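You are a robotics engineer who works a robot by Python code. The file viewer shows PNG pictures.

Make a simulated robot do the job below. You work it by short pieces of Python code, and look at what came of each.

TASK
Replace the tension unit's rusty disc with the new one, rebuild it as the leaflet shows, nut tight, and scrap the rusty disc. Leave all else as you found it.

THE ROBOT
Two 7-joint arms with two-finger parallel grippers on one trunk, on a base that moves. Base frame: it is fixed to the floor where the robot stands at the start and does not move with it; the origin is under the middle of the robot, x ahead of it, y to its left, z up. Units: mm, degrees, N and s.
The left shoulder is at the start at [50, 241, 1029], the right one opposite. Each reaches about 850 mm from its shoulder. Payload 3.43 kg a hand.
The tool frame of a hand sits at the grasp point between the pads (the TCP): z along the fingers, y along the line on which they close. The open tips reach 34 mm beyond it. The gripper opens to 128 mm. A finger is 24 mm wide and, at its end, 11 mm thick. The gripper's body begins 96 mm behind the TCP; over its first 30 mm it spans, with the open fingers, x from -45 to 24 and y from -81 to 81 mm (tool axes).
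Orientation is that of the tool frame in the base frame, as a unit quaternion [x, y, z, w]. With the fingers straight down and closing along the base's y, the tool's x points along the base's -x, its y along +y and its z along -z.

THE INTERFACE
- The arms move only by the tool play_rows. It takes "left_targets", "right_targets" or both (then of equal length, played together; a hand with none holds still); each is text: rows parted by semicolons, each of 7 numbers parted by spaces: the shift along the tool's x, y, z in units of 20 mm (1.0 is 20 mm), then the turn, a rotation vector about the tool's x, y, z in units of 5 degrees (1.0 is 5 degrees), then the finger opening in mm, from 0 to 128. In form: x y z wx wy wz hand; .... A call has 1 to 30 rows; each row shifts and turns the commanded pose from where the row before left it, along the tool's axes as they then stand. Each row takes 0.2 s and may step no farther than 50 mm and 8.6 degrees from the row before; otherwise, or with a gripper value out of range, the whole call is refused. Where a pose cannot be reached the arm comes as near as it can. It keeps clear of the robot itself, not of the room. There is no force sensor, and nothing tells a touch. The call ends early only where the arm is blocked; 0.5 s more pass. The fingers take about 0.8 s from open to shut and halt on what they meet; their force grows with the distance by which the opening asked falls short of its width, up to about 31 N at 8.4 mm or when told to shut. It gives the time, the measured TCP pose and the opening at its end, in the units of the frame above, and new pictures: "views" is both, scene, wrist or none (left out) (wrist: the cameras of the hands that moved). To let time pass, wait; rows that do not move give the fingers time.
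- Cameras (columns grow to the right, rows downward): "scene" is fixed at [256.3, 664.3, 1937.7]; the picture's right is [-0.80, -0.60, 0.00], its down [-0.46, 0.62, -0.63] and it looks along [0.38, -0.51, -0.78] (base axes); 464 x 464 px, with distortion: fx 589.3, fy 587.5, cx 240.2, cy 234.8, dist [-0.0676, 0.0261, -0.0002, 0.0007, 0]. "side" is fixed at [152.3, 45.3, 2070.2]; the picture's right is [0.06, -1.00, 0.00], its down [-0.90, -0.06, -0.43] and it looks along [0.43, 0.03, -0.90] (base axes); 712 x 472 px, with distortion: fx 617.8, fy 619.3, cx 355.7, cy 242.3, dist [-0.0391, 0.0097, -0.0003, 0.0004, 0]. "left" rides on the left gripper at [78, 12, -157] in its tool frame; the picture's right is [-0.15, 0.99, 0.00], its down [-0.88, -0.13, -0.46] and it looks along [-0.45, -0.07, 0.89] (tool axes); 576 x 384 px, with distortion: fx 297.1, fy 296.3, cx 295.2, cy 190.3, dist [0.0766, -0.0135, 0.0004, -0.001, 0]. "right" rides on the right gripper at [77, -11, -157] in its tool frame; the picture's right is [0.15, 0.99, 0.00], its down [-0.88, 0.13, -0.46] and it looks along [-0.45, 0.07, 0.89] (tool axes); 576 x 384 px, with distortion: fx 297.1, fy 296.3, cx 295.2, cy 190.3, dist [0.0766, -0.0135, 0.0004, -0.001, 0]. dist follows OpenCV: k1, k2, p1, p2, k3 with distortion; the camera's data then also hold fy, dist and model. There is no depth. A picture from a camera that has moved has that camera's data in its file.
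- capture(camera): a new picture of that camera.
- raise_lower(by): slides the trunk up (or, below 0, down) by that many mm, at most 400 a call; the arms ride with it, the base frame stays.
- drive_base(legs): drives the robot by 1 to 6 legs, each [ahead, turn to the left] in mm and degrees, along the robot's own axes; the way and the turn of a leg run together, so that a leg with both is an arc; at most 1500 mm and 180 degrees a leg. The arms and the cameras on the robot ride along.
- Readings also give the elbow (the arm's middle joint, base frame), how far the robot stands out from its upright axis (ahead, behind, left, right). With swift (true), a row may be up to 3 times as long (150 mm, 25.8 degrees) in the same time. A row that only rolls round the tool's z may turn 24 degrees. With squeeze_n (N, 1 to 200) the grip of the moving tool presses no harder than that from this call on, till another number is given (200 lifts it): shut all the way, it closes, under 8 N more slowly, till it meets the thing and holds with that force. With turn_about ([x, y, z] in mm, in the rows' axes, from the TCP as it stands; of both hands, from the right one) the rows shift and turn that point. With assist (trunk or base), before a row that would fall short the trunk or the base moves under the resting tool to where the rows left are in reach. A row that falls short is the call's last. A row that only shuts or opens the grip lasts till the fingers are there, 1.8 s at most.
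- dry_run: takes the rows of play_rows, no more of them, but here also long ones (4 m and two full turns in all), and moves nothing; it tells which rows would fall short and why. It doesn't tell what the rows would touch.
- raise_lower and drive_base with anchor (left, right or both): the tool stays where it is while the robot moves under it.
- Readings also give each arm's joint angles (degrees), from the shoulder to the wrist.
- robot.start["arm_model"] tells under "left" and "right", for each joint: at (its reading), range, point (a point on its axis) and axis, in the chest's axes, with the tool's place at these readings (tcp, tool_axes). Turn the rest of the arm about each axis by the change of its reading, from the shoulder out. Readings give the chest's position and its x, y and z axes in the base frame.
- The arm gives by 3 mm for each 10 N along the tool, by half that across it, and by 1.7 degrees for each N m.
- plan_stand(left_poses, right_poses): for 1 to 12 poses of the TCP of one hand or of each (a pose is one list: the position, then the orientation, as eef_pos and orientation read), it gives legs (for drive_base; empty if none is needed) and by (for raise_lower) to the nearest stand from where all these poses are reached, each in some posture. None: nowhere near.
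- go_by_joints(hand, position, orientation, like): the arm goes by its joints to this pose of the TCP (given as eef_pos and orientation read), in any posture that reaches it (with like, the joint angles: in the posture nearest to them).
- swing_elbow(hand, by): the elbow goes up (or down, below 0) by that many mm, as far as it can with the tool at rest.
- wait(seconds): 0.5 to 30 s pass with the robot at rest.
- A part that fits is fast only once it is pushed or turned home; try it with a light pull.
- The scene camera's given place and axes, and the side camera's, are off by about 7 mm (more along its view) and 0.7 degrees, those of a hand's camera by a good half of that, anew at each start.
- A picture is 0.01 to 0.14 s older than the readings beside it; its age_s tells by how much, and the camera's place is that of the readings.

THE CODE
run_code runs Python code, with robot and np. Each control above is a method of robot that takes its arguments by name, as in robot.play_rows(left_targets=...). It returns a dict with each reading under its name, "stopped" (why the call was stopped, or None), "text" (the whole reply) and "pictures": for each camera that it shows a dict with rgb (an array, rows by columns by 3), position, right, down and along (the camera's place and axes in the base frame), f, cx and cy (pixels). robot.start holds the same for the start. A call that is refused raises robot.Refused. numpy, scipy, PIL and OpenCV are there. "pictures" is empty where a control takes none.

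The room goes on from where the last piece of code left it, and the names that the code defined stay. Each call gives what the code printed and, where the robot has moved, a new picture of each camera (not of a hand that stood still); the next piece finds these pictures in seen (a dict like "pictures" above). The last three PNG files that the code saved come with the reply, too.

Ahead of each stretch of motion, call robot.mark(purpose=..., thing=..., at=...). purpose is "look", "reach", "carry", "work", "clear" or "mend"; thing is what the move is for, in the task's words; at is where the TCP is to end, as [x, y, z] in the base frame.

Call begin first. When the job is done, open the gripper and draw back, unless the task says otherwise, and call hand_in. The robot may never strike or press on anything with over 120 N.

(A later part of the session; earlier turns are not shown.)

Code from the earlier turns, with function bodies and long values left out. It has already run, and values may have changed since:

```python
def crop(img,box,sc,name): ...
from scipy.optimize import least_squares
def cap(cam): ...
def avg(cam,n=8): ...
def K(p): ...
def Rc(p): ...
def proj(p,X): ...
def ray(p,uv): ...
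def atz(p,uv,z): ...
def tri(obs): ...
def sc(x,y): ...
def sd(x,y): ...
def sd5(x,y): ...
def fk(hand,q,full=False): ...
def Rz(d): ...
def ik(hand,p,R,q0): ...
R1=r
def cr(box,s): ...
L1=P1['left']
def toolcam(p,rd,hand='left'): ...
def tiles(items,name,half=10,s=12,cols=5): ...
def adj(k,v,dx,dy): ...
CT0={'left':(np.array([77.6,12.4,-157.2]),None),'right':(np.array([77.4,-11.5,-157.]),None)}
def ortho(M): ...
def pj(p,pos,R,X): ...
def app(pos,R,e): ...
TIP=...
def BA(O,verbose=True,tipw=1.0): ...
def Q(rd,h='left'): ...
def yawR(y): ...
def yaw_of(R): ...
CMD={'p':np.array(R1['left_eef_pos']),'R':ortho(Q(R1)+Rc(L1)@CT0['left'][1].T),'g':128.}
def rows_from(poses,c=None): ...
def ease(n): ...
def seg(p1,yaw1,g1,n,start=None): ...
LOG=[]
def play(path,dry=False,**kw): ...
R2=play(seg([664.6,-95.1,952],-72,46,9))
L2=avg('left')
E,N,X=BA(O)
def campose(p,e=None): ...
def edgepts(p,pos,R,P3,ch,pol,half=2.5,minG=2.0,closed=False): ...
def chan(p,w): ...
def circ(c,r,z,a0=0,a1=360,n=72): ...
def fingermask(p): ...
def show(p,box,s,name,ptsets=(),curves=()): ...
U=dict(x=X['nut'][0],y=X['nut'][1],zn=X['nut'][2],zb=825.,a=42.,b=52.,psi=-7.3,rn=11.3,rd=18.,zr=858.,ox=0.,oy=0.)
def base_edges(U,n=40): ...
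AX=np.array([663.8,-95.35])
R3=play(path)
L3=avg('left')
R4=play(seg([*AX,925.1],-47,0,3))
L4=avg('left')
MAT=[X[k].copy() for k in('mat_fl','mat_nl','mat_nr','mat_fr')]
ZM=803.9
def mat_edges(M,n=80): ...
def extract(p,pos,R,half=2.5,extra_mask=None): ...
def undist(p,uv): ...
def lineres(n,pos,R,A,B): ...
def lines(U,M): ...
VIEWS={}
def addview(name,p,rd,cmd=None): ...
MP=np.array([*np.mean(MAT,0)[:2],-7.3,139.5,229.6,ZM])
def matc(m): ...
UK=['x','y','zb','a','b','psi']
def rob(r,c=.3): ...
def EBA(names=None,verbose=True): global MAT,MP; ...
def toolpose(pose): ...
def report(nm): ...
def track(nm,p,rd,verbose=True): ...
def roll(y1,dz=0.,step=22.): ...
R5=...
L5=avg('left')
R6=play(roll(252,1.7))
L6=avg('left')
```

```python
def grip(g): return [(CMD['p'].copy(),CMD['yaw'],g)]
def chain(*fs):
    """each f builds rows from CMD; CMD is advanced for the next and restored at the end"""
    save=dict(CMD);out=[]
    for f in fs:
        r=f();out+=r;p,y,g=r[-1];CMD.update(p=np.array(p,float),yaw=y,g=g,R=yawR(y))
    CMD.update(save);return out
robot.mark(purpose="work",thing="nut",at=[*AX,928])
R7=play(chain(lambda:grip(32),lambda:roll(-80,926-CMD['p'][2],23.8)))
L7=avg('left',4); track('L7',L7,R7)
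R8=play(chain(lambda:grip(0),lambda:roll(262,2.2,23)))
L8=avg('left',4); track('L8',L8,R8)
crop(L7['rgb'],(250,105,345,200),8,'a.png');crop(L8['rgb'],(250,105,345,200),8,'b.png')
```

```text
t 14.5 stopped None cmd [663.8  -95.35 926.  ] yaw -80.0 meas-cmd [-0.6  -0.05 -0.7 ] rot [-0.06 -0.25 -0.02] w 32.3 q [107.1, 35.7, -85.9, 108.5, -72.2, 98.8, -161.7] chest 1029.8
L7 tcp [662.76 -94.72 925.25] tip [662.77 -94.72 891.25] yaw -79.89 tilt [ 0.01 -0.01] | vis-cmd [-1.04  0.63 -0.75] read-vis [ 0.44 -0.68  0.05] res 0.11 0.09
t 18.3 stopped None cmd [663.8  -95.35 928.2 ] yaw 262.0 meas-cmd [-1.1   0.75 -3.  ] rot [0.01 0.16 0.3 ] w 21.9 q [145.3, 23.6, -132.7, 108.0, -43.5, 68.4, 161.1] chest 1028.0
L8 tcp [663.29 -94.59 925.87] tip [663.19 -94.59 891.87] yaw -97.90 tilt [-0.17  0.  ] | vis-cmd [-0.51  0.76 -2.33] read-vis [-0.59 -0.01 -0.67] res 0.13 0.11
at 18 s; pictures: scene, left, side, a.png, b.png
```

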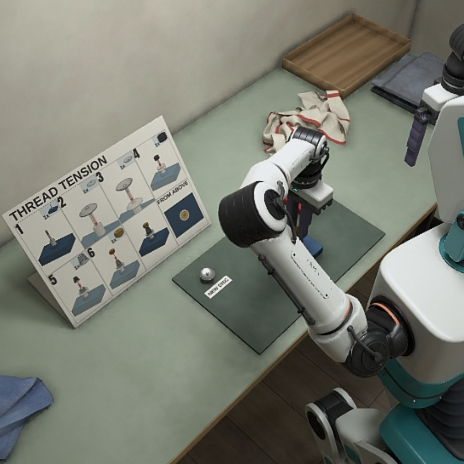

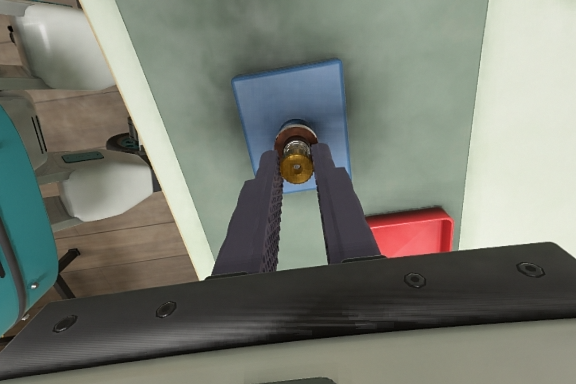

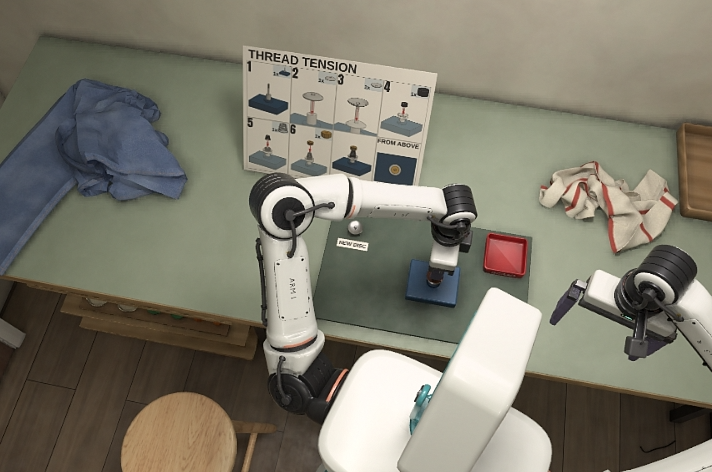

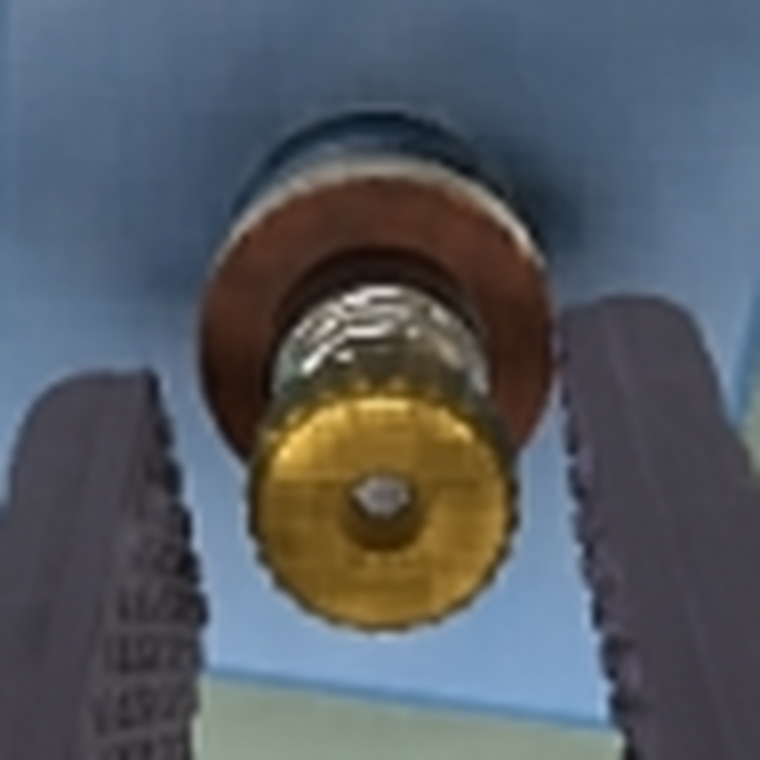

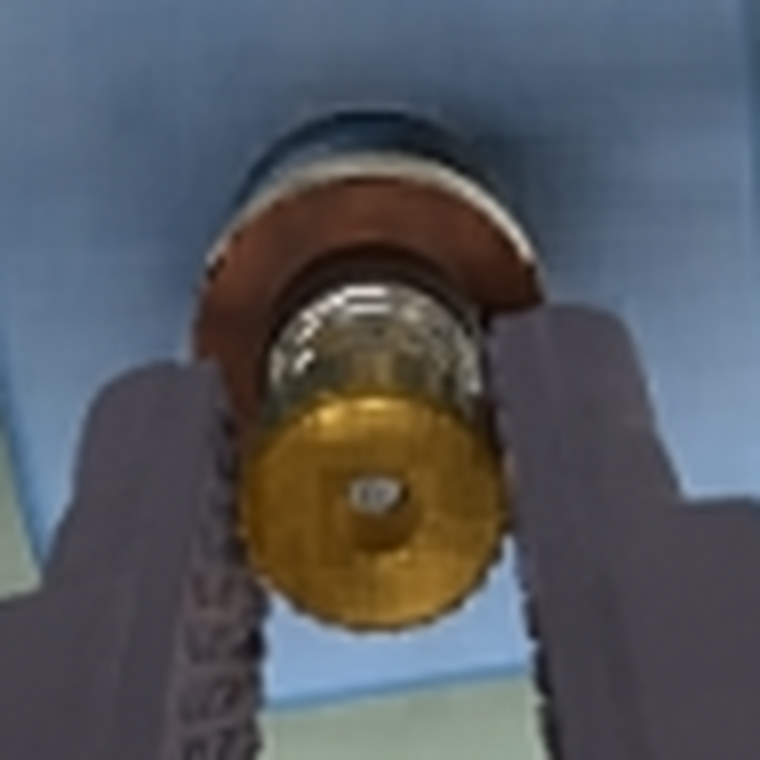

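```python
def fitcircle(p,pose,c0,r0,z,ch,pol,arcs,half=2.5,fixr=False,minG=4):
    """arcs in degrees relative to the direction away from the camera (0 = far side)"""
    pos,R=pose; a0=np.degrees(np.arctan2(c0[1]-pos[1],c0[0]-pos[0])); c=np.array(c0[:2],float);r=r0
    for it in range(2):
        pts_=[]
        for a,b in arcs:
            uv,_=edgepts(p,pos,R,circ(c,r,z,a0+a,a0+b,max(4,int(abs(b-a)/4))),ch,pol,half=half if it==0 else 1.5,minG=minG); pts_.append(uv)
        uv=np.vstack(pts_); d=undist(p,uv)@R.T; W=pos+d*((z-pos[2])/d[:,2])[:,None]
        f=lambda x:rob(np.linalg.norm(W[:,:2]-x[:2],axis=1)-(r0 if fixr else x[2]),.25)
        x=least_squares(f,np.r_[c,r]).x;c=x[:2];r=r0 if fixr else x[2]
    return c,r,uv
def z_on_axis(pose,c,z,ax=None):
    ax=np.array([U['x'],U['y']]) if ax is None else ax
    pos=pose[0];d=np.r_[c,z]-pos;t=np.dot(ax-pos[:2],d[:2])/np.dot(d[:2],d[:2]);Pn=pos+t*d
    return Pn[2],float(d[0]*(ax-pos[:2])[1]-d[1]*(ax-pos[:2])[0])/np.linalg.norm(d[:2])
for nm in['L2','L3','L4','L5','L6','L7','L8']:
    v=VIEWS[nm];p=v['p'];ch=chan(p,[1,0,-1])
    c,r_,uv=fitcircle(p,v['pose'],(U['x'],U['y']),11.3,899,ch,-1,[(-50,50)],fixr=True)
    zz=z_on_axis(v['pose'],c,899)
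    print(nm,len(uv),'nut z %.2f side %.2f'%zz,'tcp z %.2f'%toolpose(v['pose'])[0][2],'px',pj(p,*v['pose'],np.r_[c,899])[0])
```

```text
L2 25 nut z 898.07 side -0.19 tcp z 951.40 px [295.06 153.51]
L3 25 nut z 898.49 side -0.20 tcp z 924.88 px [296.59 167.49]
L4 25 nut z 898.78 side -0.12 tcp z 924.97 px [296.59 167.58]
L5 25 nut z 898.63 side -0.09 tcp z 925.41 px [296.59 167.55]
L6 25 nut z 899.45 side -0.05 tcp z 925.78 px [296.36 167.6 ]
L7 25 nut z 899.49 side -0.21 tcp z 925.25 px [297.4  167.84]
L8 25 nut z 900.33 side -0.13 tcp z 925.87 px [296.42 168.01]
at 18 s; pictures: none, as the robot has not moved
```

```python
def nutz(nm,z0=900):
    v=VIEWS[nm];p=v['p'];ch=chan(p,[1,0,-1])
    c,r_,uv=fitcircle(p,v['pose'],(U['x'],U['y']),11.3,z0,ch,-1,[(-50,50)],fixr=True)
    zz=z_on_axis(v['pose'],c,z0); print(nm,len(uv),'nut z %.2f side %.2f'%zz,'tcp z %.2f'%toolpose(v['pose'])[0][2],'px',pj(p,*v['pose'],np.r_[c,z0])[0]); return zz[0]
def rollto(p1,y1,step=23.8):
    n=int(np.ceil(abs(y1-CMD['yaw'])/step)); p0=CMD['p'];y0=CMD['yaw']
    return [(p0+(np.array(p1,float)-p0)*(i+1)/n,y0+(y1-y0)*(i+1)/n,CMD['g']) for i in range(n)]
AX=np.array([664.2,-95.0])
robot.mark(purpose="work",thing="nut",at=[*AX,929.5])
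R9=play(chain(lambda:grip(32),lambda:rollto([*AX,927.3],-82)))
L9=avg('left',4); track('L9',L9,R9); nutz('L9')
R10=play(chain(lambda:grip(0),lambda:roll(264,2.2,23.2)))
L10=avg('left',4); track('L10',L10,R10); nutz('L10',901)
crop(L10['rgb'],(250,105,345,200),8,'b.png')
```

```text
t 22.4 stopped None cmd [664.2 -95.  927.3] yaw -82.0 meas-cmd [-1.5 -0.3 -2.9] rot [-0.15 -0.17  0.03] w 31.4 q [107.2, 35.7, -85.7, 108.4, -72.1, 98.9, -163.9] chest 1028.0
L9 tcp [662.95 -94.76 924.92] tip [662.97 -94.91 890.92] yaw -81.97 tilt [ 0.04 -0.24] | vis-cmd [-1.25  0.24 -2.38] read-vis [-0.25 -0.54 -0.52] res 0.11 0.11
L9 25 nut z 900.23 side -0.09 tcp z 924.92 px [296.91 168.24]
t 27.0 stopped None cmd [664.2 -95.  929.5] yaw 264.0 meas-cmd [-1.7 -0.8 -4.4] rot [-0.16  0.01  0.25] w 20.3 q [145.0, 24.1, -132.1, 108.4, -44.3, 68.4, 163.7] chest 1028.8
L10 tcp [663.17 -94.93 925.62] tip [663.16 -95.04 891.62] yaw -95.82 tilt [-0.02 -0.19] | vis-cmd [-1.03  0.07 -3.88] read-vis [-0.67 -0.87 -0.52] res 0.15 0.10
L10 25 nut z 901.15 side -0.11 tcp z 925.62 px [296.34 168.06]
at 27 s; pictures: scene, side, b.png
```

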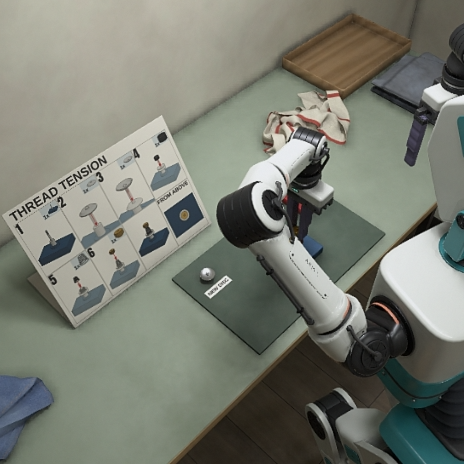

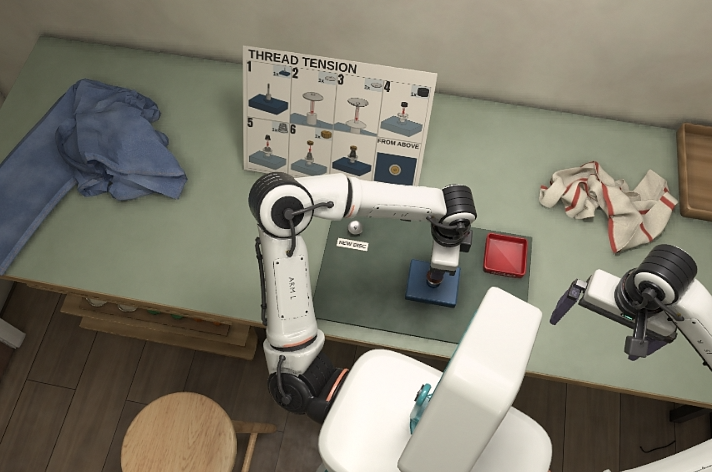

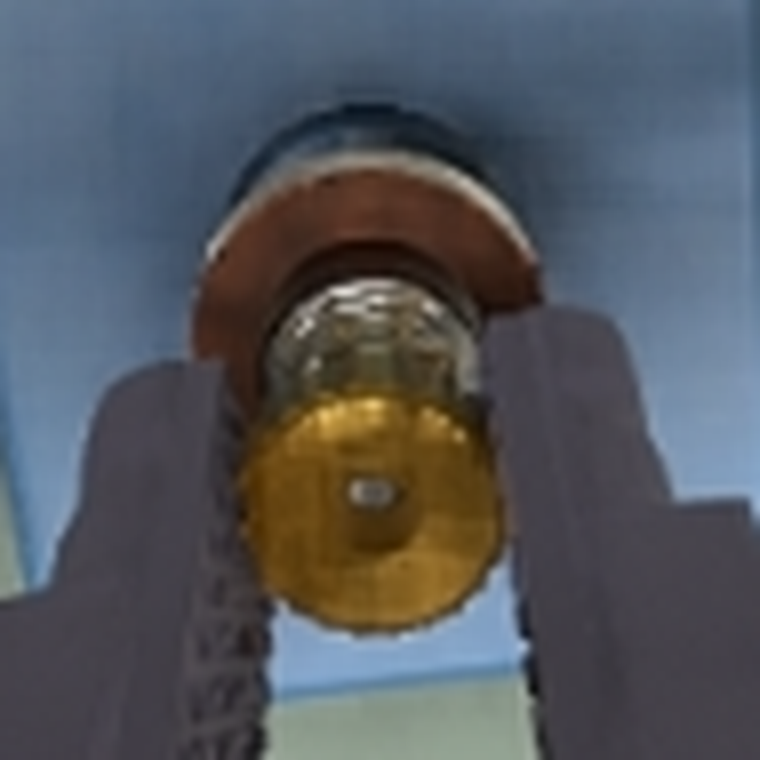

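```python
EBA()
def sync(nm):
    tp,Rt=toolpose(VIEWS[nm]['pose']); CMD['p']=tp.copy(); return tp
```

```text
cam in tool [  75.64   10.02 -154.93] e [-2.08  1.    3.06 -0.06  0.12  0.23] sd [0.41 0.36 0.75 0.05 0.12 0.2 ]
{'x': 663.49, 'y': -94.28, 'zb': 829.91, 'a': 41.68, 'b': 51.69, 'psi': -7.25} [0.24 0.24 0.81 0.12 0.14 0.23]
mat [685.73 -77.04  -7.22 139.63 229.6  804.97] [0.3  0.37 0.23 0.37 0.56 0.84]
L1 tcp [ 679.8  -138.64 1055.83] tip [ 679.78 -138.67 1021.83] yaw -23.59 tilt [-0.03 -0.05] | vis-cmd None read-vis [ 0.6  -0.36  0.67] res 0.04 0.08
L2 tcp [663.96 -94.61 951.36] tip [664.08 -94.61 917.36] yaw -71.93 tilt [0.2 0. ] | vis-cmd [-0.64  0.49 -0.64] read-vis [ 0.04 -0.09 -1.66] res 0.08 0.08
L3 tcp [663.19 -94.89 924.85] tip [663.3  -94.81 890.85] yaw -71.90 tilt [0.19 0.13] | vis-cmd [-0.61  0.46 -0.15] read-vis [-0.29  1.29  0.35] res 0.09 0.10
L4 tcp [663.41 -95.   924.93] tip [663.49 -94.91 890.93] yaw -47.38 tilt [0.13 0.16] | vis-cmd [-0.39  0.35 -0.17] read-vis [-0.41  1.4   0.27] res 0.10 0.10
L5 tcp [663.95 -94.06 925.39] tip [663.83 -93.88 891.39] yaw 108.10 tilt [-0.2   0.29] | vis-cmd [ 0.15  1.29 -0.41] read-vis [-1.15  0.86  0.31] res 0.07 0.11
L6 tcp [663.1  -94.51 925.71] tip [663.01 -94.58 891.71] yaw -107.90 tilt [-0.15 -0.12] | vis-cmd [-0.7   0.84 -1.79] read-vis [-0.2   0.21 -0.21] res 0.08 0.09
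L7 tcp [662.71 -94.82 925.24] tip [662.71 -94.83 891.24] yaw -79.95 tilt [-0.   -0.01] | vis-cmd [-1.09  0.53 -0.76] read-vis [ 0.49 -0.58  0.06] res 0.10 0.09
L8 tcp [663.15 -94.69 925.75] tip [663.05 -94.69 891.75] yaw -97.93 tilt [-0.16 -0.  ] | vis-cmd [-0.65  0.66 -2.45] read-vis [-0.45  0.09 -0.55] res 0.14 0.14
L9 tcp [662.83 -94.88 924.85] tip [662.86 -95.02 890.85] yaw -82.04 tilt [ 0.04 -0.24] | vis-cmd [-1.37  0.12 -2.45] read-vis [-0.13 -0.42 -0.45] res 0.10 0.12
L10 tcp [663.06 -95.07 925.55] tip [663.05 -95.17 891.55] yaw -95.89 tilt [-0.02 -0.17] | vis-cmd [-1.14 -0.07 -3.95] read-vis [-0.56 -0.73 -0.45] res 0.15 0.11
at 27 s; pictures: none, as the robot has not moved
```

```python
sync('L10')
robot.mark(purpose="work",thing="nut",at=[663.2,-94.7,929])
R11=play(chain(lambda:grip(32),lambda:rollto([663.2,-94.7,926.9],-82)))
L11=avg('left',4); track('L11',L11,R11); nutz('L11',901); sync('L11')
R12=play(chain(lambda:grip(0),lambda:roll(264,2.2,23.2)))
L12=avg('left',4); track('L12',L12,R12); nutz('L12',902)
crop(L11['rgb'],(250,105,345,200),8,'a.png');crop(L12['rgb'],(250,105,345,200),8,'b.png')
```

```text
t 31.5 stopped None cmd [663.2 -94.7 926.9] yaw -82.0 meas-cmd [-2.3 -0.6  0.5] rot [0.   0.   0.44] w 32.4 q [106.5, 35.6, -84.0, 108.1, -72.1, 100.4, -163.1] chest 1026.3
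L11 tcp [661.87 -94.1  928.42] tip [661.87 -94.19 894.42] yaw -81.65 tilt [-0.02 -0.14] | vis-cmd [-1.33  0.6   1.52] read-vis [-0.97 -1.2  -1.02] res 0.09 0.08
L11 25 nut z 901.22 side -0.03 tcp z 928.42 px [298.32 167.82]
t 35.6 stopped None cmd [661.87 -94.1  930.62] yaw 264.0 meas-cmd [ 0.93 -0.4  -2.12] rot [0.   0.   0.57] w 21.7 q [144.7, 24.7, -131.2, 108.2, -44.9, 69.5, 164.6] chest 1028.4
L12 tcp [663.24 -93.77 928.78] tip [663.25 -93.85 894.78] yaw -96.13 tilt [ 0.01 -0.13] | vis-cmd [ 1.37  0.33 -1.84] read-vis [-0.44 -0.73 -0.28] res 0.15 0.23
L12 25 nut z 901.74 side -0.14 tcp z 928.78 px [296.55 168.29]
at 36 s; pictures: scene, left, side, a.png, b.png
```

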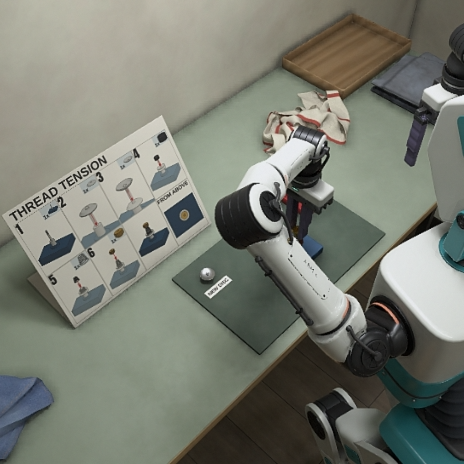

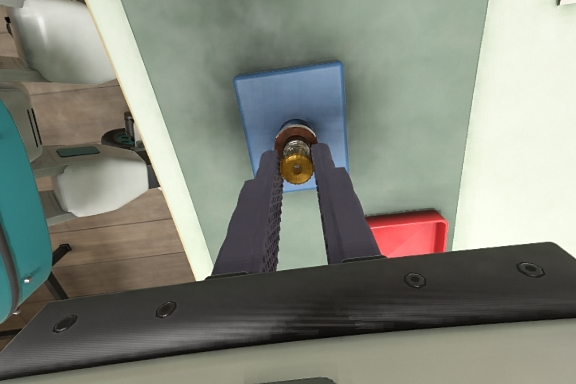

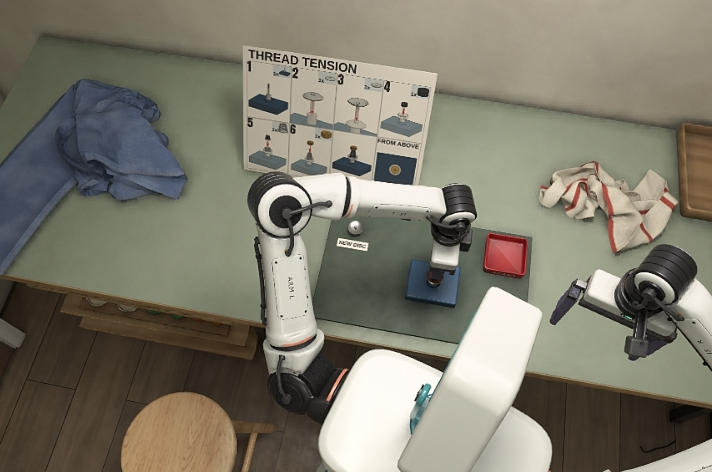

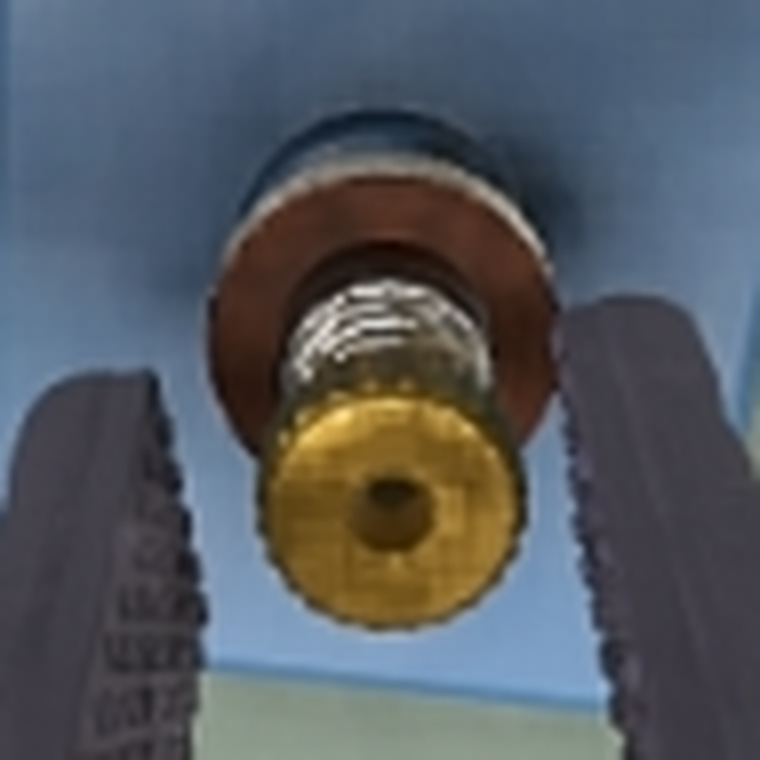

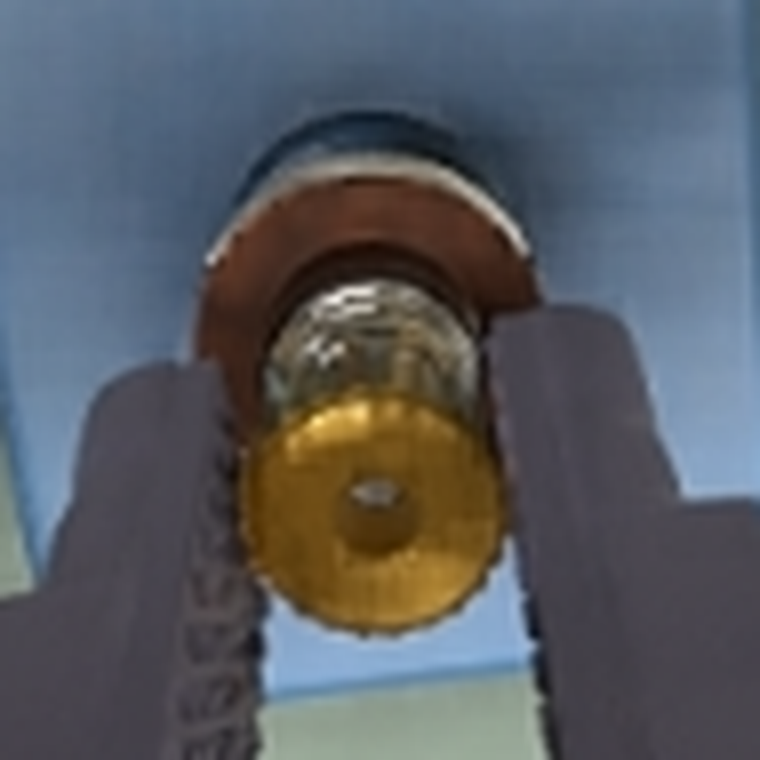

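```python
def track(nm,p,rd,verbose=True,cmd=None):
    addview(nm,p,rd,cmd or dict(CMD)); v=VIEWS[nm]; Ls=lines(U,MAT); nn=np.zeros(6)
    for it,(c,h) in enumerate([(1.5,2.0),(.5,1.3),(.25,None)]):
        def f(nn):
            pos,R=app(*campose(p),nn)
            return np.concatenate([rob(lineres(pp,pos,R,*Ls[k]),c)/(.5 if k[0]=='b' else .6) for k,pp in v['ex'].items()]+[nn/np.array([1.,1.,1.,.15,.15,.15])])
        nn=least_squares(f,nn+1e-3,x_scale=[1,1,1,.2,.2,.2],diff_step=None,xtol=1e-10,ftol=1e-10).x; v['nn']=nn; v['pose']=app(*campose(p),nn)
        if h:
            ex=extract(p,*v['pose'],half=h); v['ex']={k:undist(p,q) for k,q in ex.items()}; v['uv']=ex
    if verbose: report(nm)
    return v['pose']
for nm in['L2','L3','L5','L6','L7','L8','L9','L10','L11','L12']:
    v=VIEWS[nm];track(nm,v['p'],v['rd'],cmd=v['cmd']);nutz(nm,900)
v=VIEWS['L12'];Ls=lines(U,MAT);print({k:(len(pp),np.median(lineres(pp,*v['pose'],*Ls[k])).round(2)) for k,pp in v['ex'].items()})
rr=avg('right',4);crop(rr['rgb'],(462,140,542,215),12,'a.png')
```

```text
L2 tcp [663.95 -94.6  951.5 ] tip [664.07 -94.59 917.5 ] yaw -71.91 tilt [0.2  0.01] | vis-cmd [-0.65  0.5  -0.5 ] read-vis [ 0.05 -0.1  -1.8 ] res 0.07 0.08
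L2 25 nut z 898.06 side -0.18 tcp z 951.50 px [295.06 153.45]
L3 tcp [663.18 -94.88 924.81] tip [663.29 -94.81 890.81] yaw -71.88 tilt [0.2  0.12] | vis-cmd [-0.62  0.47 -0.19] read-vis [-0.28  1.28  0.39] res 0.09 0.08
L3 25 nut z 898.33 side -0.19 tcp z 924.81 px [296.59 167.4 ]
L5 tcp [663.94 -94.03 925.32] tip [663.82 -93.86 891.32] yaw 108.08 tilt [-0.2   0.28] | vis-cmd [ 0.14  1.32 -0.48] read-vis [-1.14  0.83  0.38] res 0.07 0.08
L5 25 nut z 898.50 side -0.08 tcp z 925.32 px [296.59 167.45]
L6 tcp [663.15 -94.5  925.66] tip [663.05 -94.58 891.66] yaw -107.89 tilt [-0.17 -0.13] | vis-cmd [-0.65  0.85 -1.84] read-vis [-0.25  0.2  -0.16] res 0.08 0.09
L6 25 nut z 899.20 side -0.09 tcp z 925.66 px [296.35 167.51]
L7 tcp [662.65 -94.82 925.19] tip [662.66 -94.83 891.19] yaw -79.95 tilt [ 0.02 -0.02] | vis-cmd [-1.15  0.53 -0.81] read-vis [ 0.55 -0.58  0.11] res 0.10 0.08
L7 25 nut z 899.37 side -0.19 tcp z 925.19 px [297.4  167.75]
L8 tcp [663.19 -94.68 925.85] tip [663.09 -94.68 891.85] yaw -97.97 tilt [-0.18 -0.01] | vis-cmd [-0.61  0.67 -2.35] read-vis [-0.49  0.08 -0.65] res 0.14 0.10
L8 25 nut z 900.22 side -0.13 tcp z 925.85 px [296.42 167.92]
L9 tcp [662.86 -94.87 924.89] tip [662.88 -95.01 890.89] yaw -82.00 tilt [ 0.03 -0.24] | vis-cmd [-1.34  0.13 -2.41] read-vis [-0.16 -0.43 -0.49] res 0.10 0.10
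L9 25 nut z 900.31 side -0.09 tcp z 924.89 px [296.91 168.25]
L10 tcp [663.06 -95.01 925.58] tip [663.05 -95.13 891.58] yaw -95.86 tilt [-0.02 -0.2 ] | vis-cmd [-1.14 -0.01 -3.92] read-vis [-0.56 -0.79 -0.48] res 0.15 0.09
L10 25 nut z 901.35 side -0.10 tcp z 925.58 px [296.35 168.17]
L11 tcp [661.88 -94.13 928.43] tip [661.87 -94.2  894.43] yaw -81.64 tilt [-0.02 -0.12] | vis-cmd [-1.32  0.57  1.53] read-vis [-0.98 -1.17 -1.03] res 0.09 0.08
L11 25 nut z 901.43 side -0.04 tcp z 928.43 px [298.32 167.92]
L12 tcp [663.2  -93.78 928.84] tip [663.22 -93.85 894.84] yaw -96.24 tilt [ 0.03 -0.12] | vis-cmd [ 1.33  0.32 -1.78] read-vis [-0.4  -0.72 -0.34] res 0.11 0.12
L12 25 nut z 902.15 side -0.11 tcp z 928.84 px [296.56 168.48]
{'b0': (50, np.float64(-0.01)), 'b1': (38, np.float64(0.04)), 'b2': (9, np.float64(0.01)), 'b3': (43, np.float64(0.0)), 'm1': (47, np.float64(-0.02)), 'm3': (42, np.float64(0.02))}
at 36 s; pictures: a.png
```

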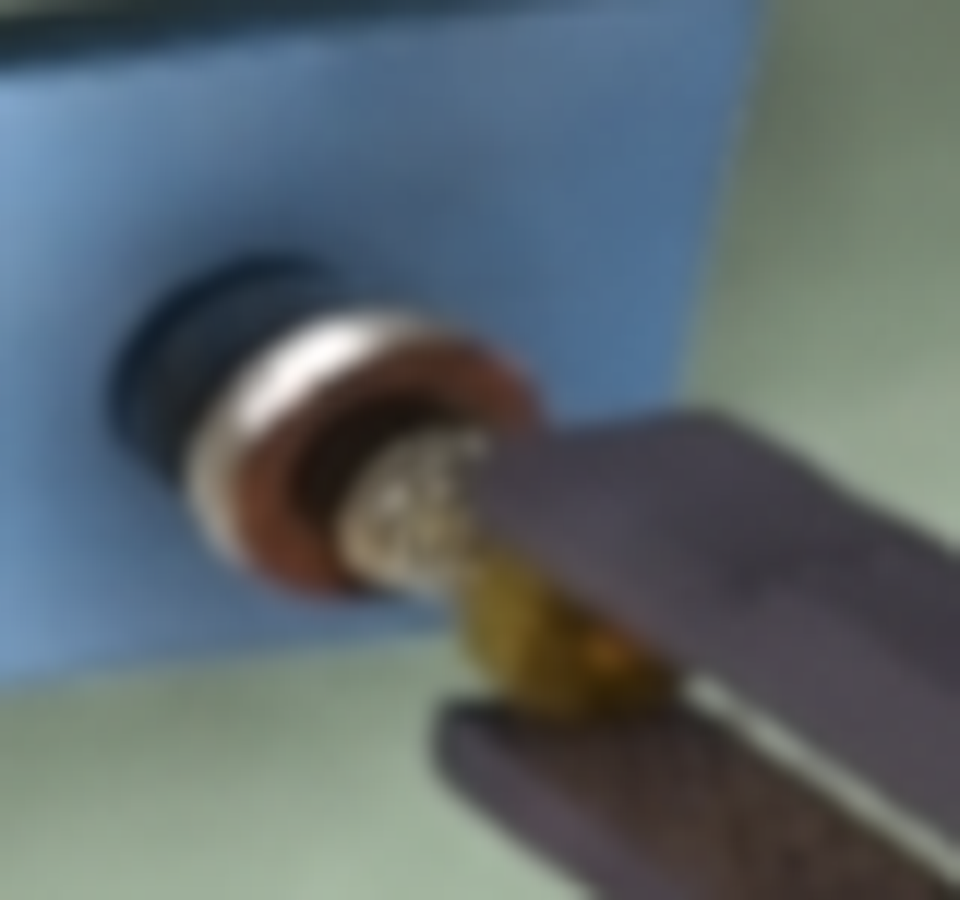

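```python
GX=np.array([663.2,-94.5])
def unstroke(tag,znut,dxy=(0,0),dz=-0.8):
    robot.mark(purpose="work",thing="nut",at=[*GX,round(znut+28.5,1)])
    ra=play(chain(lambda:grip(32),lambda:rollto(CMD['p']+np.array([*dxy,dz]),-82)))
    pa=avg('left',4); track(tag+'a',pa,ra); z=nutz(tag+'a',znut); sync(tag+'a')
    tgt=np.array([*GX,znut+26.3])
    rb=play(chain(lambda:[(tgt,CMD['yaw'],0)],lambda:grip(0),lambda:roll(264,2.1,23.2)))
    pb=avg('left',4); track(tag+'b',pb,rb); nutz(tag+'b',znut+1)
    crop(pa['rgb'],(250,105,345,200),8,'a.png');crop(pb['rgb'],(250,105,345,200),8,'b.png')
unstroke('S5',902.1,(0.7,-0.2),-1.0)
```

```text
t 39.5 stopped None cmd [662.57 -94.3  929.62] yaw -82.0 meas-cmd [-0.87 -1.9  -1.22] rot [0.   0.   0.03] w 31.4 q [106.0, 35.3, -83.7, 108.0, -72.4, 100.5, -163.3] chest 1028.2
S5a tcp [661.92 -95.58 928.75] tip [661.91 -95.55 894.75] yaw -81.77 tilt [-0.01  0.05] | vis-cmd [-0.66 -1.28 -0.88] read-vis [-0.22 -0.62 -0.35] res 0.10 0.09
S5a 25 nut z 902.24 side -0.09 tcp z 928.75 px [298.36 166.28]
t 43.4 stopped None cmd [663.2 -94.5 930.5] yaw 264.0 meas-cmd [-0.2 -0.4 -3.2] rot [-0.09 -0.08  0.16] w 21.7 q [144.0, 25.2, -130.4, 108.2, -45.7, 69.9, 164.8] chest 1028.4
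S5b tcp [663.47 -94.02 928.44] tip [663.53 -94.1  894.44] yaw -95.77 tilt [ 0.11 -0.13] | vis-cmd [ 0.27  0.48 -2.06] read-vis [-0.47 -0.88 -1.14] res 0.13 0.07
S5b 25 nut z 903.02 side -0.40 tcp z 928.44 px [296.47 169.  ]
at 43 s; pictures: scene, side, a.png, b.png
```

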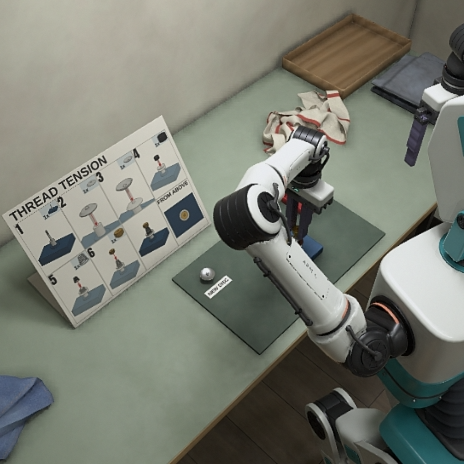

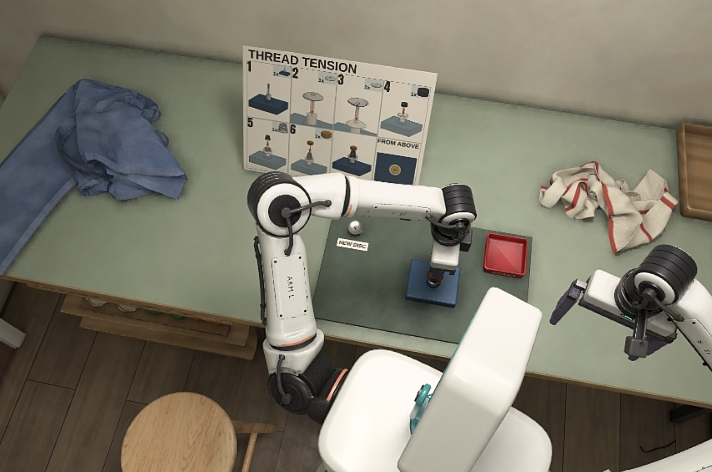

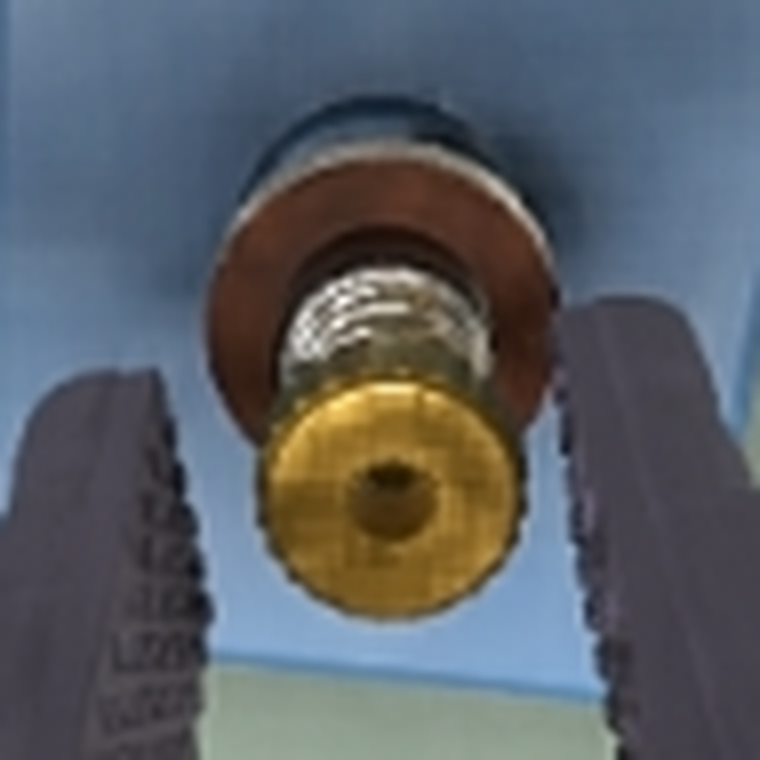

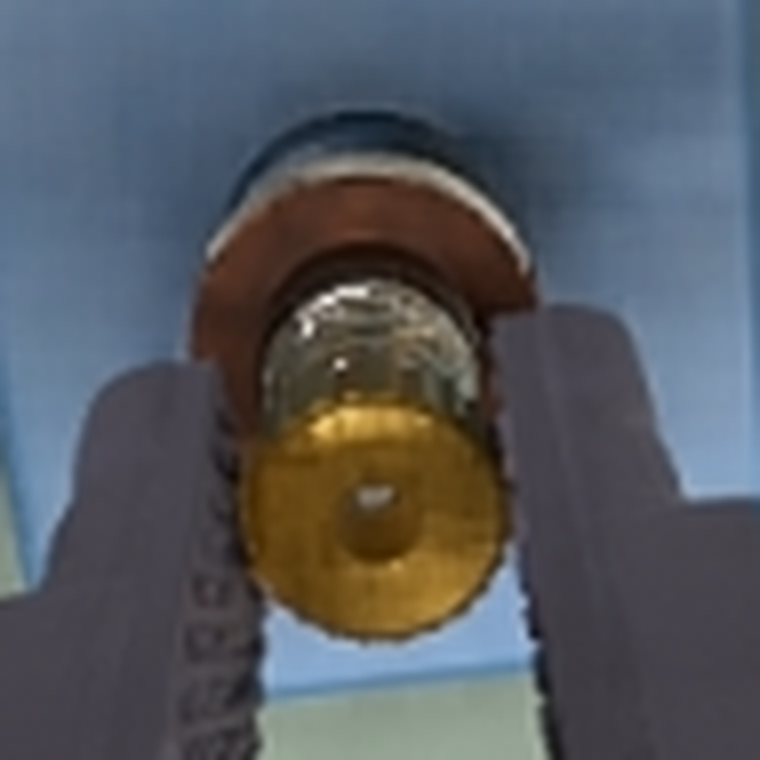

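```python
v=VIEWS['L5']
def uv_on_axis(v,uv):
    pos,R=v['pose'];d=R@undist(v['p'],[uv])[0];Pn=pos+d*(890-pos[2])/d[2];return z_on_axis(v['pose'],Pn[:2],890)
print('post tip',uv_on_axis(v,(250+46.8-.5,105+61.8-.5)),'hole top',uv_on_axis(v,(250+47.0-.5,105+63.8-.5)))
robot.mark(purpose="work",thing="nut",at=[*GX,932])
r=play(seg(CMD['p']+[0,0,2.0],264,0,2))
p=avg('left',4);track('S5c',p,r);nutz('S5c',904)
crop(p['rgb'],(250,105,345,200),8,'b.png')
```

```text
post tip (np.float64(896.520217099792), np.float64(0.09146795915393367)) hole top (np.float64(899.9147727002083), np.float64(-0.005284232849319525))
t 44.1 stopped None cmd [663.2 -94.5 932.5] yaw 264.0 meas-cmd [ 0.4 -0.9 -1.5] rot [-0.17 -0.15  0.32] w 21.7 q [144.2, 25.2, -130.3, 108.0, -45.5, 70.3, 164.8] chest 1028.4
S5c tcp [663.49 -94.12 930.76] tip [663.56 -94.18 896.76] yaw -95.66 tilt [ 0.13 -0.11] | vis-cmd [ 0.29  0.38 -1.74] read-vis [ 0.11 -1.28  0.24] res 0.11 0.07
S5c 25 nut z 905.77 side -0.46 tcp z 930.76 px [296.51 169.14]
at 44 s; pictures: scene, side, b.png
```

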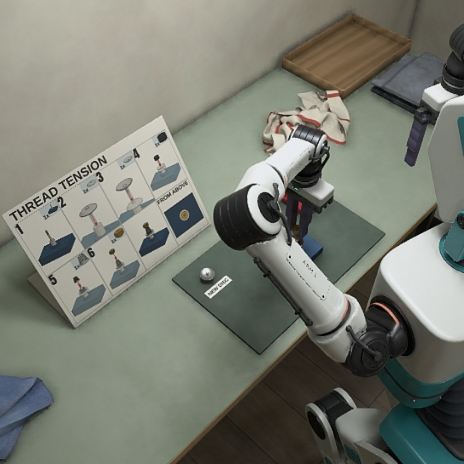

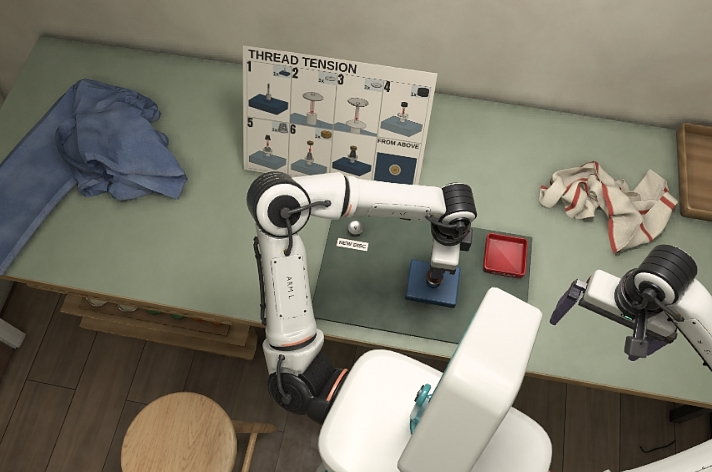

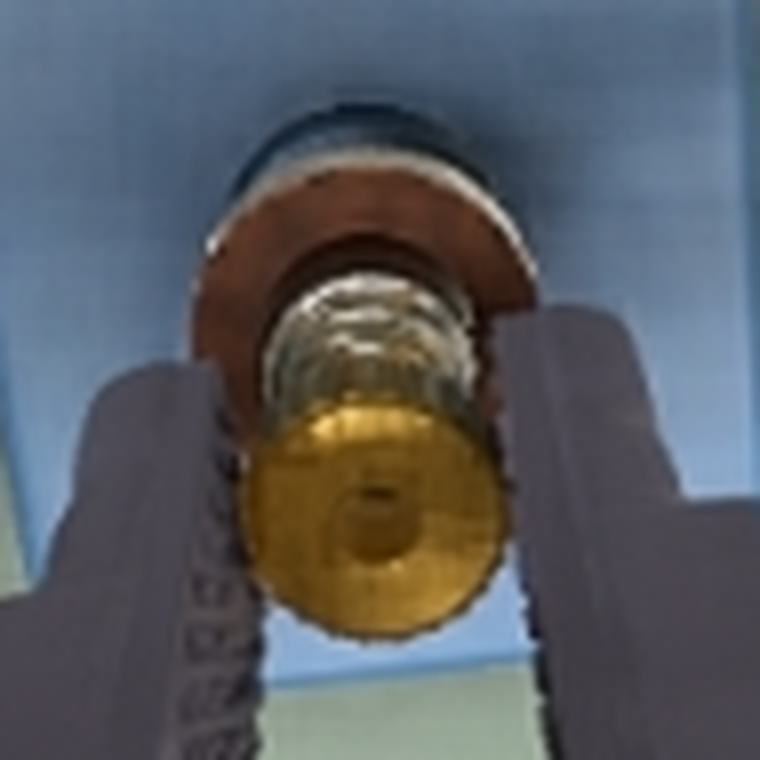

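```python
def curve(vias,yaw=None,g=None,vmax=32.,v0=5.,v1=4.,acc=7.,rad=18.,gspan=(0.,1.)):
    """polyline with rounded corners from CMD through vias, speed in mm per row"""
    Pp=[CMD['p'].copy()]+[np.array(v,float) for v in vias]; pts_=[Pp[0]]
    for i in range(1,len(Pp)-1):
        a,b,c=Pp[i-1:i+2];la_,lc=np.linalg.norm(a-b),np.linalg.norm(c-b)
        rr=rad[i-1] if hasattr(rad,'__len__') else rad
        s=b+(a-b)/la_*min(rr,la_*(.95 if i==1 else .5));e=b+(c-b)/lc*min(rr,lc*(.95 if i==len(Pp)-2 else .5))
        pts_+=[(1-t)**2*s+2*t*(1-t)*b+t*t*e for t in np.linspace(0,1,12)]
    pts_.append(Pp[-1]);pts_=np.array(pts_);sl=np.r_[0,np.cumsum(np.linalg.norm(np.diff(pts_,axis=0),axis=1))];Lt=sl[-1]
    ss=np.linspace(0,Lt,400);vv=np.minimum(vmax,np.minimum(np.sqrt(v0**2+2*acc*ss),np.sqrt(v1**2+2*acc*(Lt-ss))))
    tt=np.r_[0,np.cumsum(np.diff(ss)/((vv[1:]+vv[:-1])/2))];n=int(np.ceil(tt[-1]));si=np.interp(np.arange(1,n+1)*tt[-1]/n,tt,ss)
    y0,g0=CMD['yaw'],CMD['g'];y1=y0 if yaw is None else yaw;g1=g0 if g is None else g
    out=[]
    for i,s in enumerate(si):
        fr=(i+1)/n;fg=np.clip((s/Lt-gspan[0])/(gspan[1]-gspan[0]),0,1)
        out.append((np.array([np.interp(s,sl,pts_[:,k]) for k in range(3)]),y0+(y1-y0)*fr,g0+(g1-g0)*fg))
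    return out
sync('S5c')
SP={'nut':np.array([757.,-150.]),'spring':np.array([763.,-103.]),'spacer':np.array([769.,-56.])}
ZMAT=MP[5];print(ZMAT)
path=curve([[*CMD['p'][:2],952],[*SP['nut'],952],[*SP['nut'],ZMAT+34.5]],yaw=262,rad=[12,45])
print(len(path)); play(path,dry=True)
robot.mark(purpose="carry",thing="nut",at=[*SP['nut'],round(ZMAT+34.5,1)])
r=play(path)
p=avg('left',6);track('N1',p,r)
crop(p['rgb'],(250,105,345,200),8,'b.png')
uv=pj(p,*VIEWS['N1']['pose'],np.array([U['x'],U['y'],870]))[0];print(uv)
crop(p['rgb'],(int(uv[0])-80,int(uv[1])-70,int(uv[0])+80,int(uv[1])+70),7,'a.png')
```

```text
804.9738811010408
11
every row is in reach
t 46.5 stopped None cmd [ 757.   -150.    839.47] yaw 262.0 meas-cmd [ 2.1  -0.2   4.13] rot [ 0.15 -0.17  0.3 ] w 21.7 q [124.0, 15.6, -132.8, 84.7, -51.1, 66.5, 153.8] chest 1028.7
N1 tcp [ 757.15 -149.21  841.86] tip [ 757.25 -149.18  807.86] yaw -97.89 tilt [0.17 0.04] | vis-cmd [0.15 0.79 2.39] read-vis [ 1.95 -0.99  1.74] res 0.10 2.00
[ 54.85 160.52]
at 47 s; pictures: scene, left, side, b.png, a.png
```

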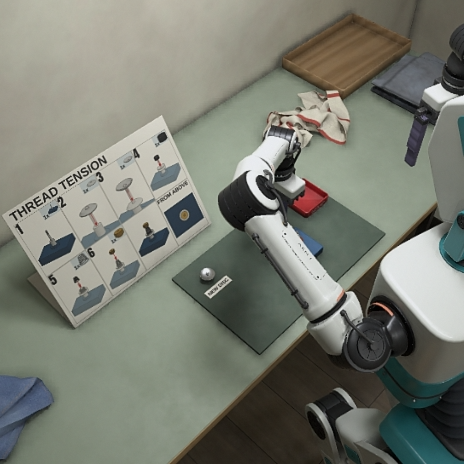

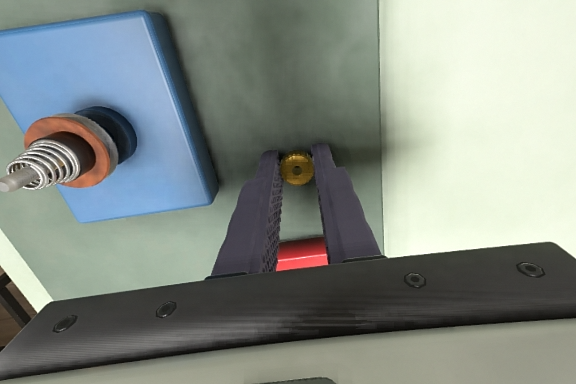

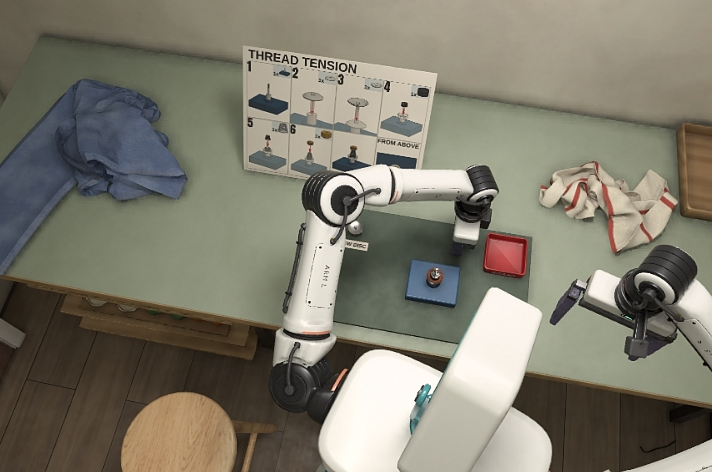

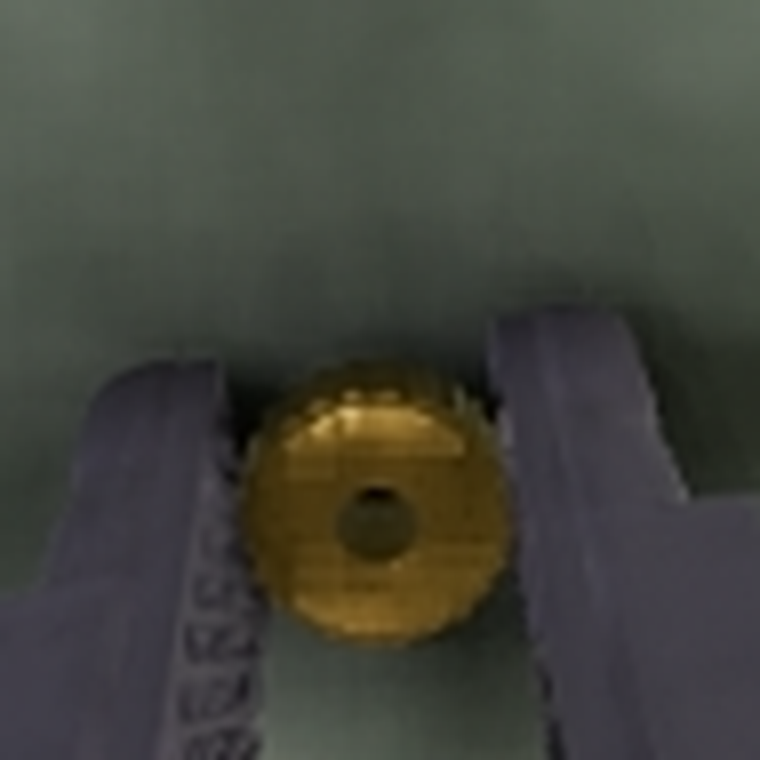

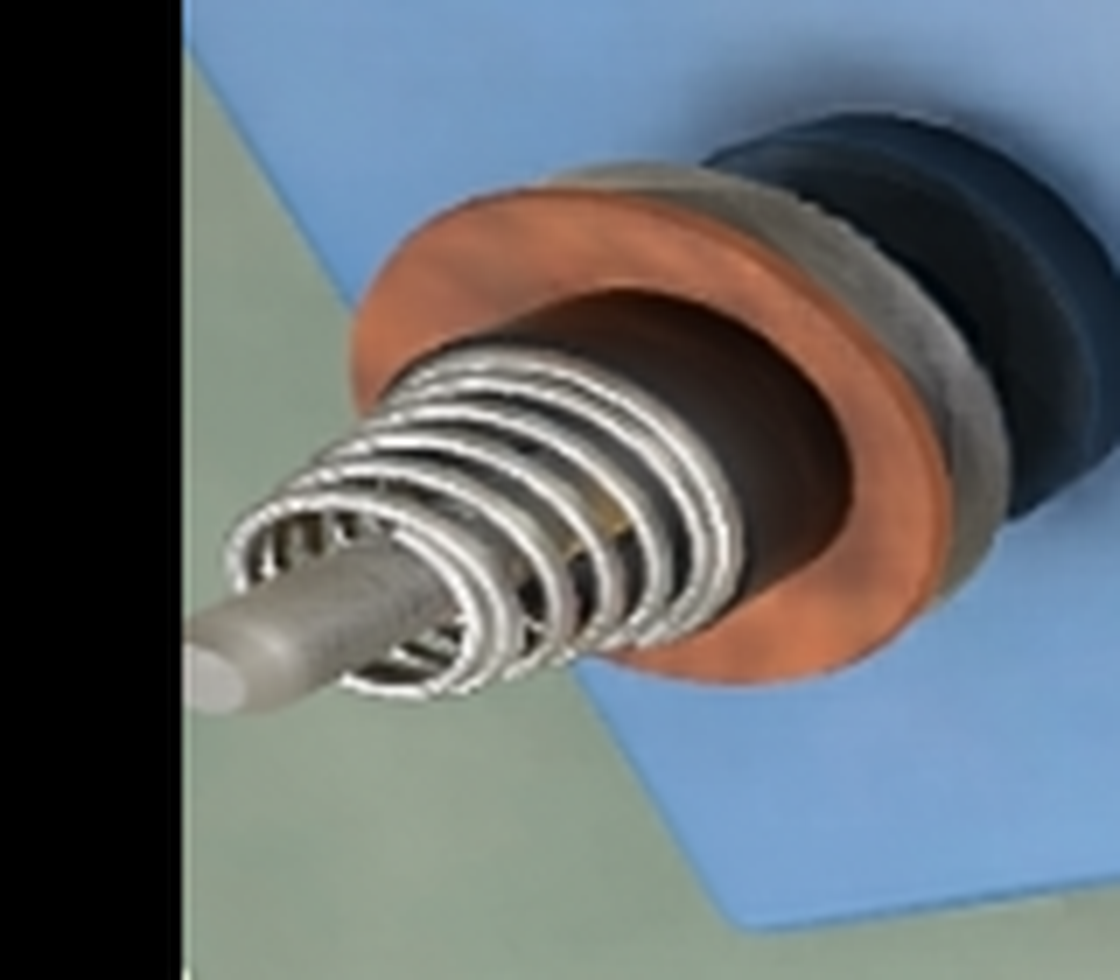

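```python
v=VIEWS['N1'];pN1=v['p']
pos,Rm=campose(pN1);ex=extract(pN1,pos,Rm,half=5)
v['ex']={k:undist(pN1,q) for k,q in ex.items()};v['uv']=ex
Ls=lines(U,MAT);print({k:(len(pp),np.median(lineres(pp,pos,Rm,*Ls[k])).round(2)) for k,pp in v['ex'].items()})
show(pN1,(0,0,420,320),3.4,'a.png',ptsets=[(q,'red') for q in ex.values()],curves=[(pj(pN1,pos,Rm,e),'yellow') for e in base_edges(U)])
```

```text
{'b0': (35, np.float64(1.57)), 'b1': (9, np.float64(0.41)), 'b2': (50, np.float64(0.93)), 'b3': (50, np.float64(1.4)), 'm1': (10, np.float64(0.7)), 'm3': (29, np.float64(0.88))}
at 47 s; pictures: a.png
```

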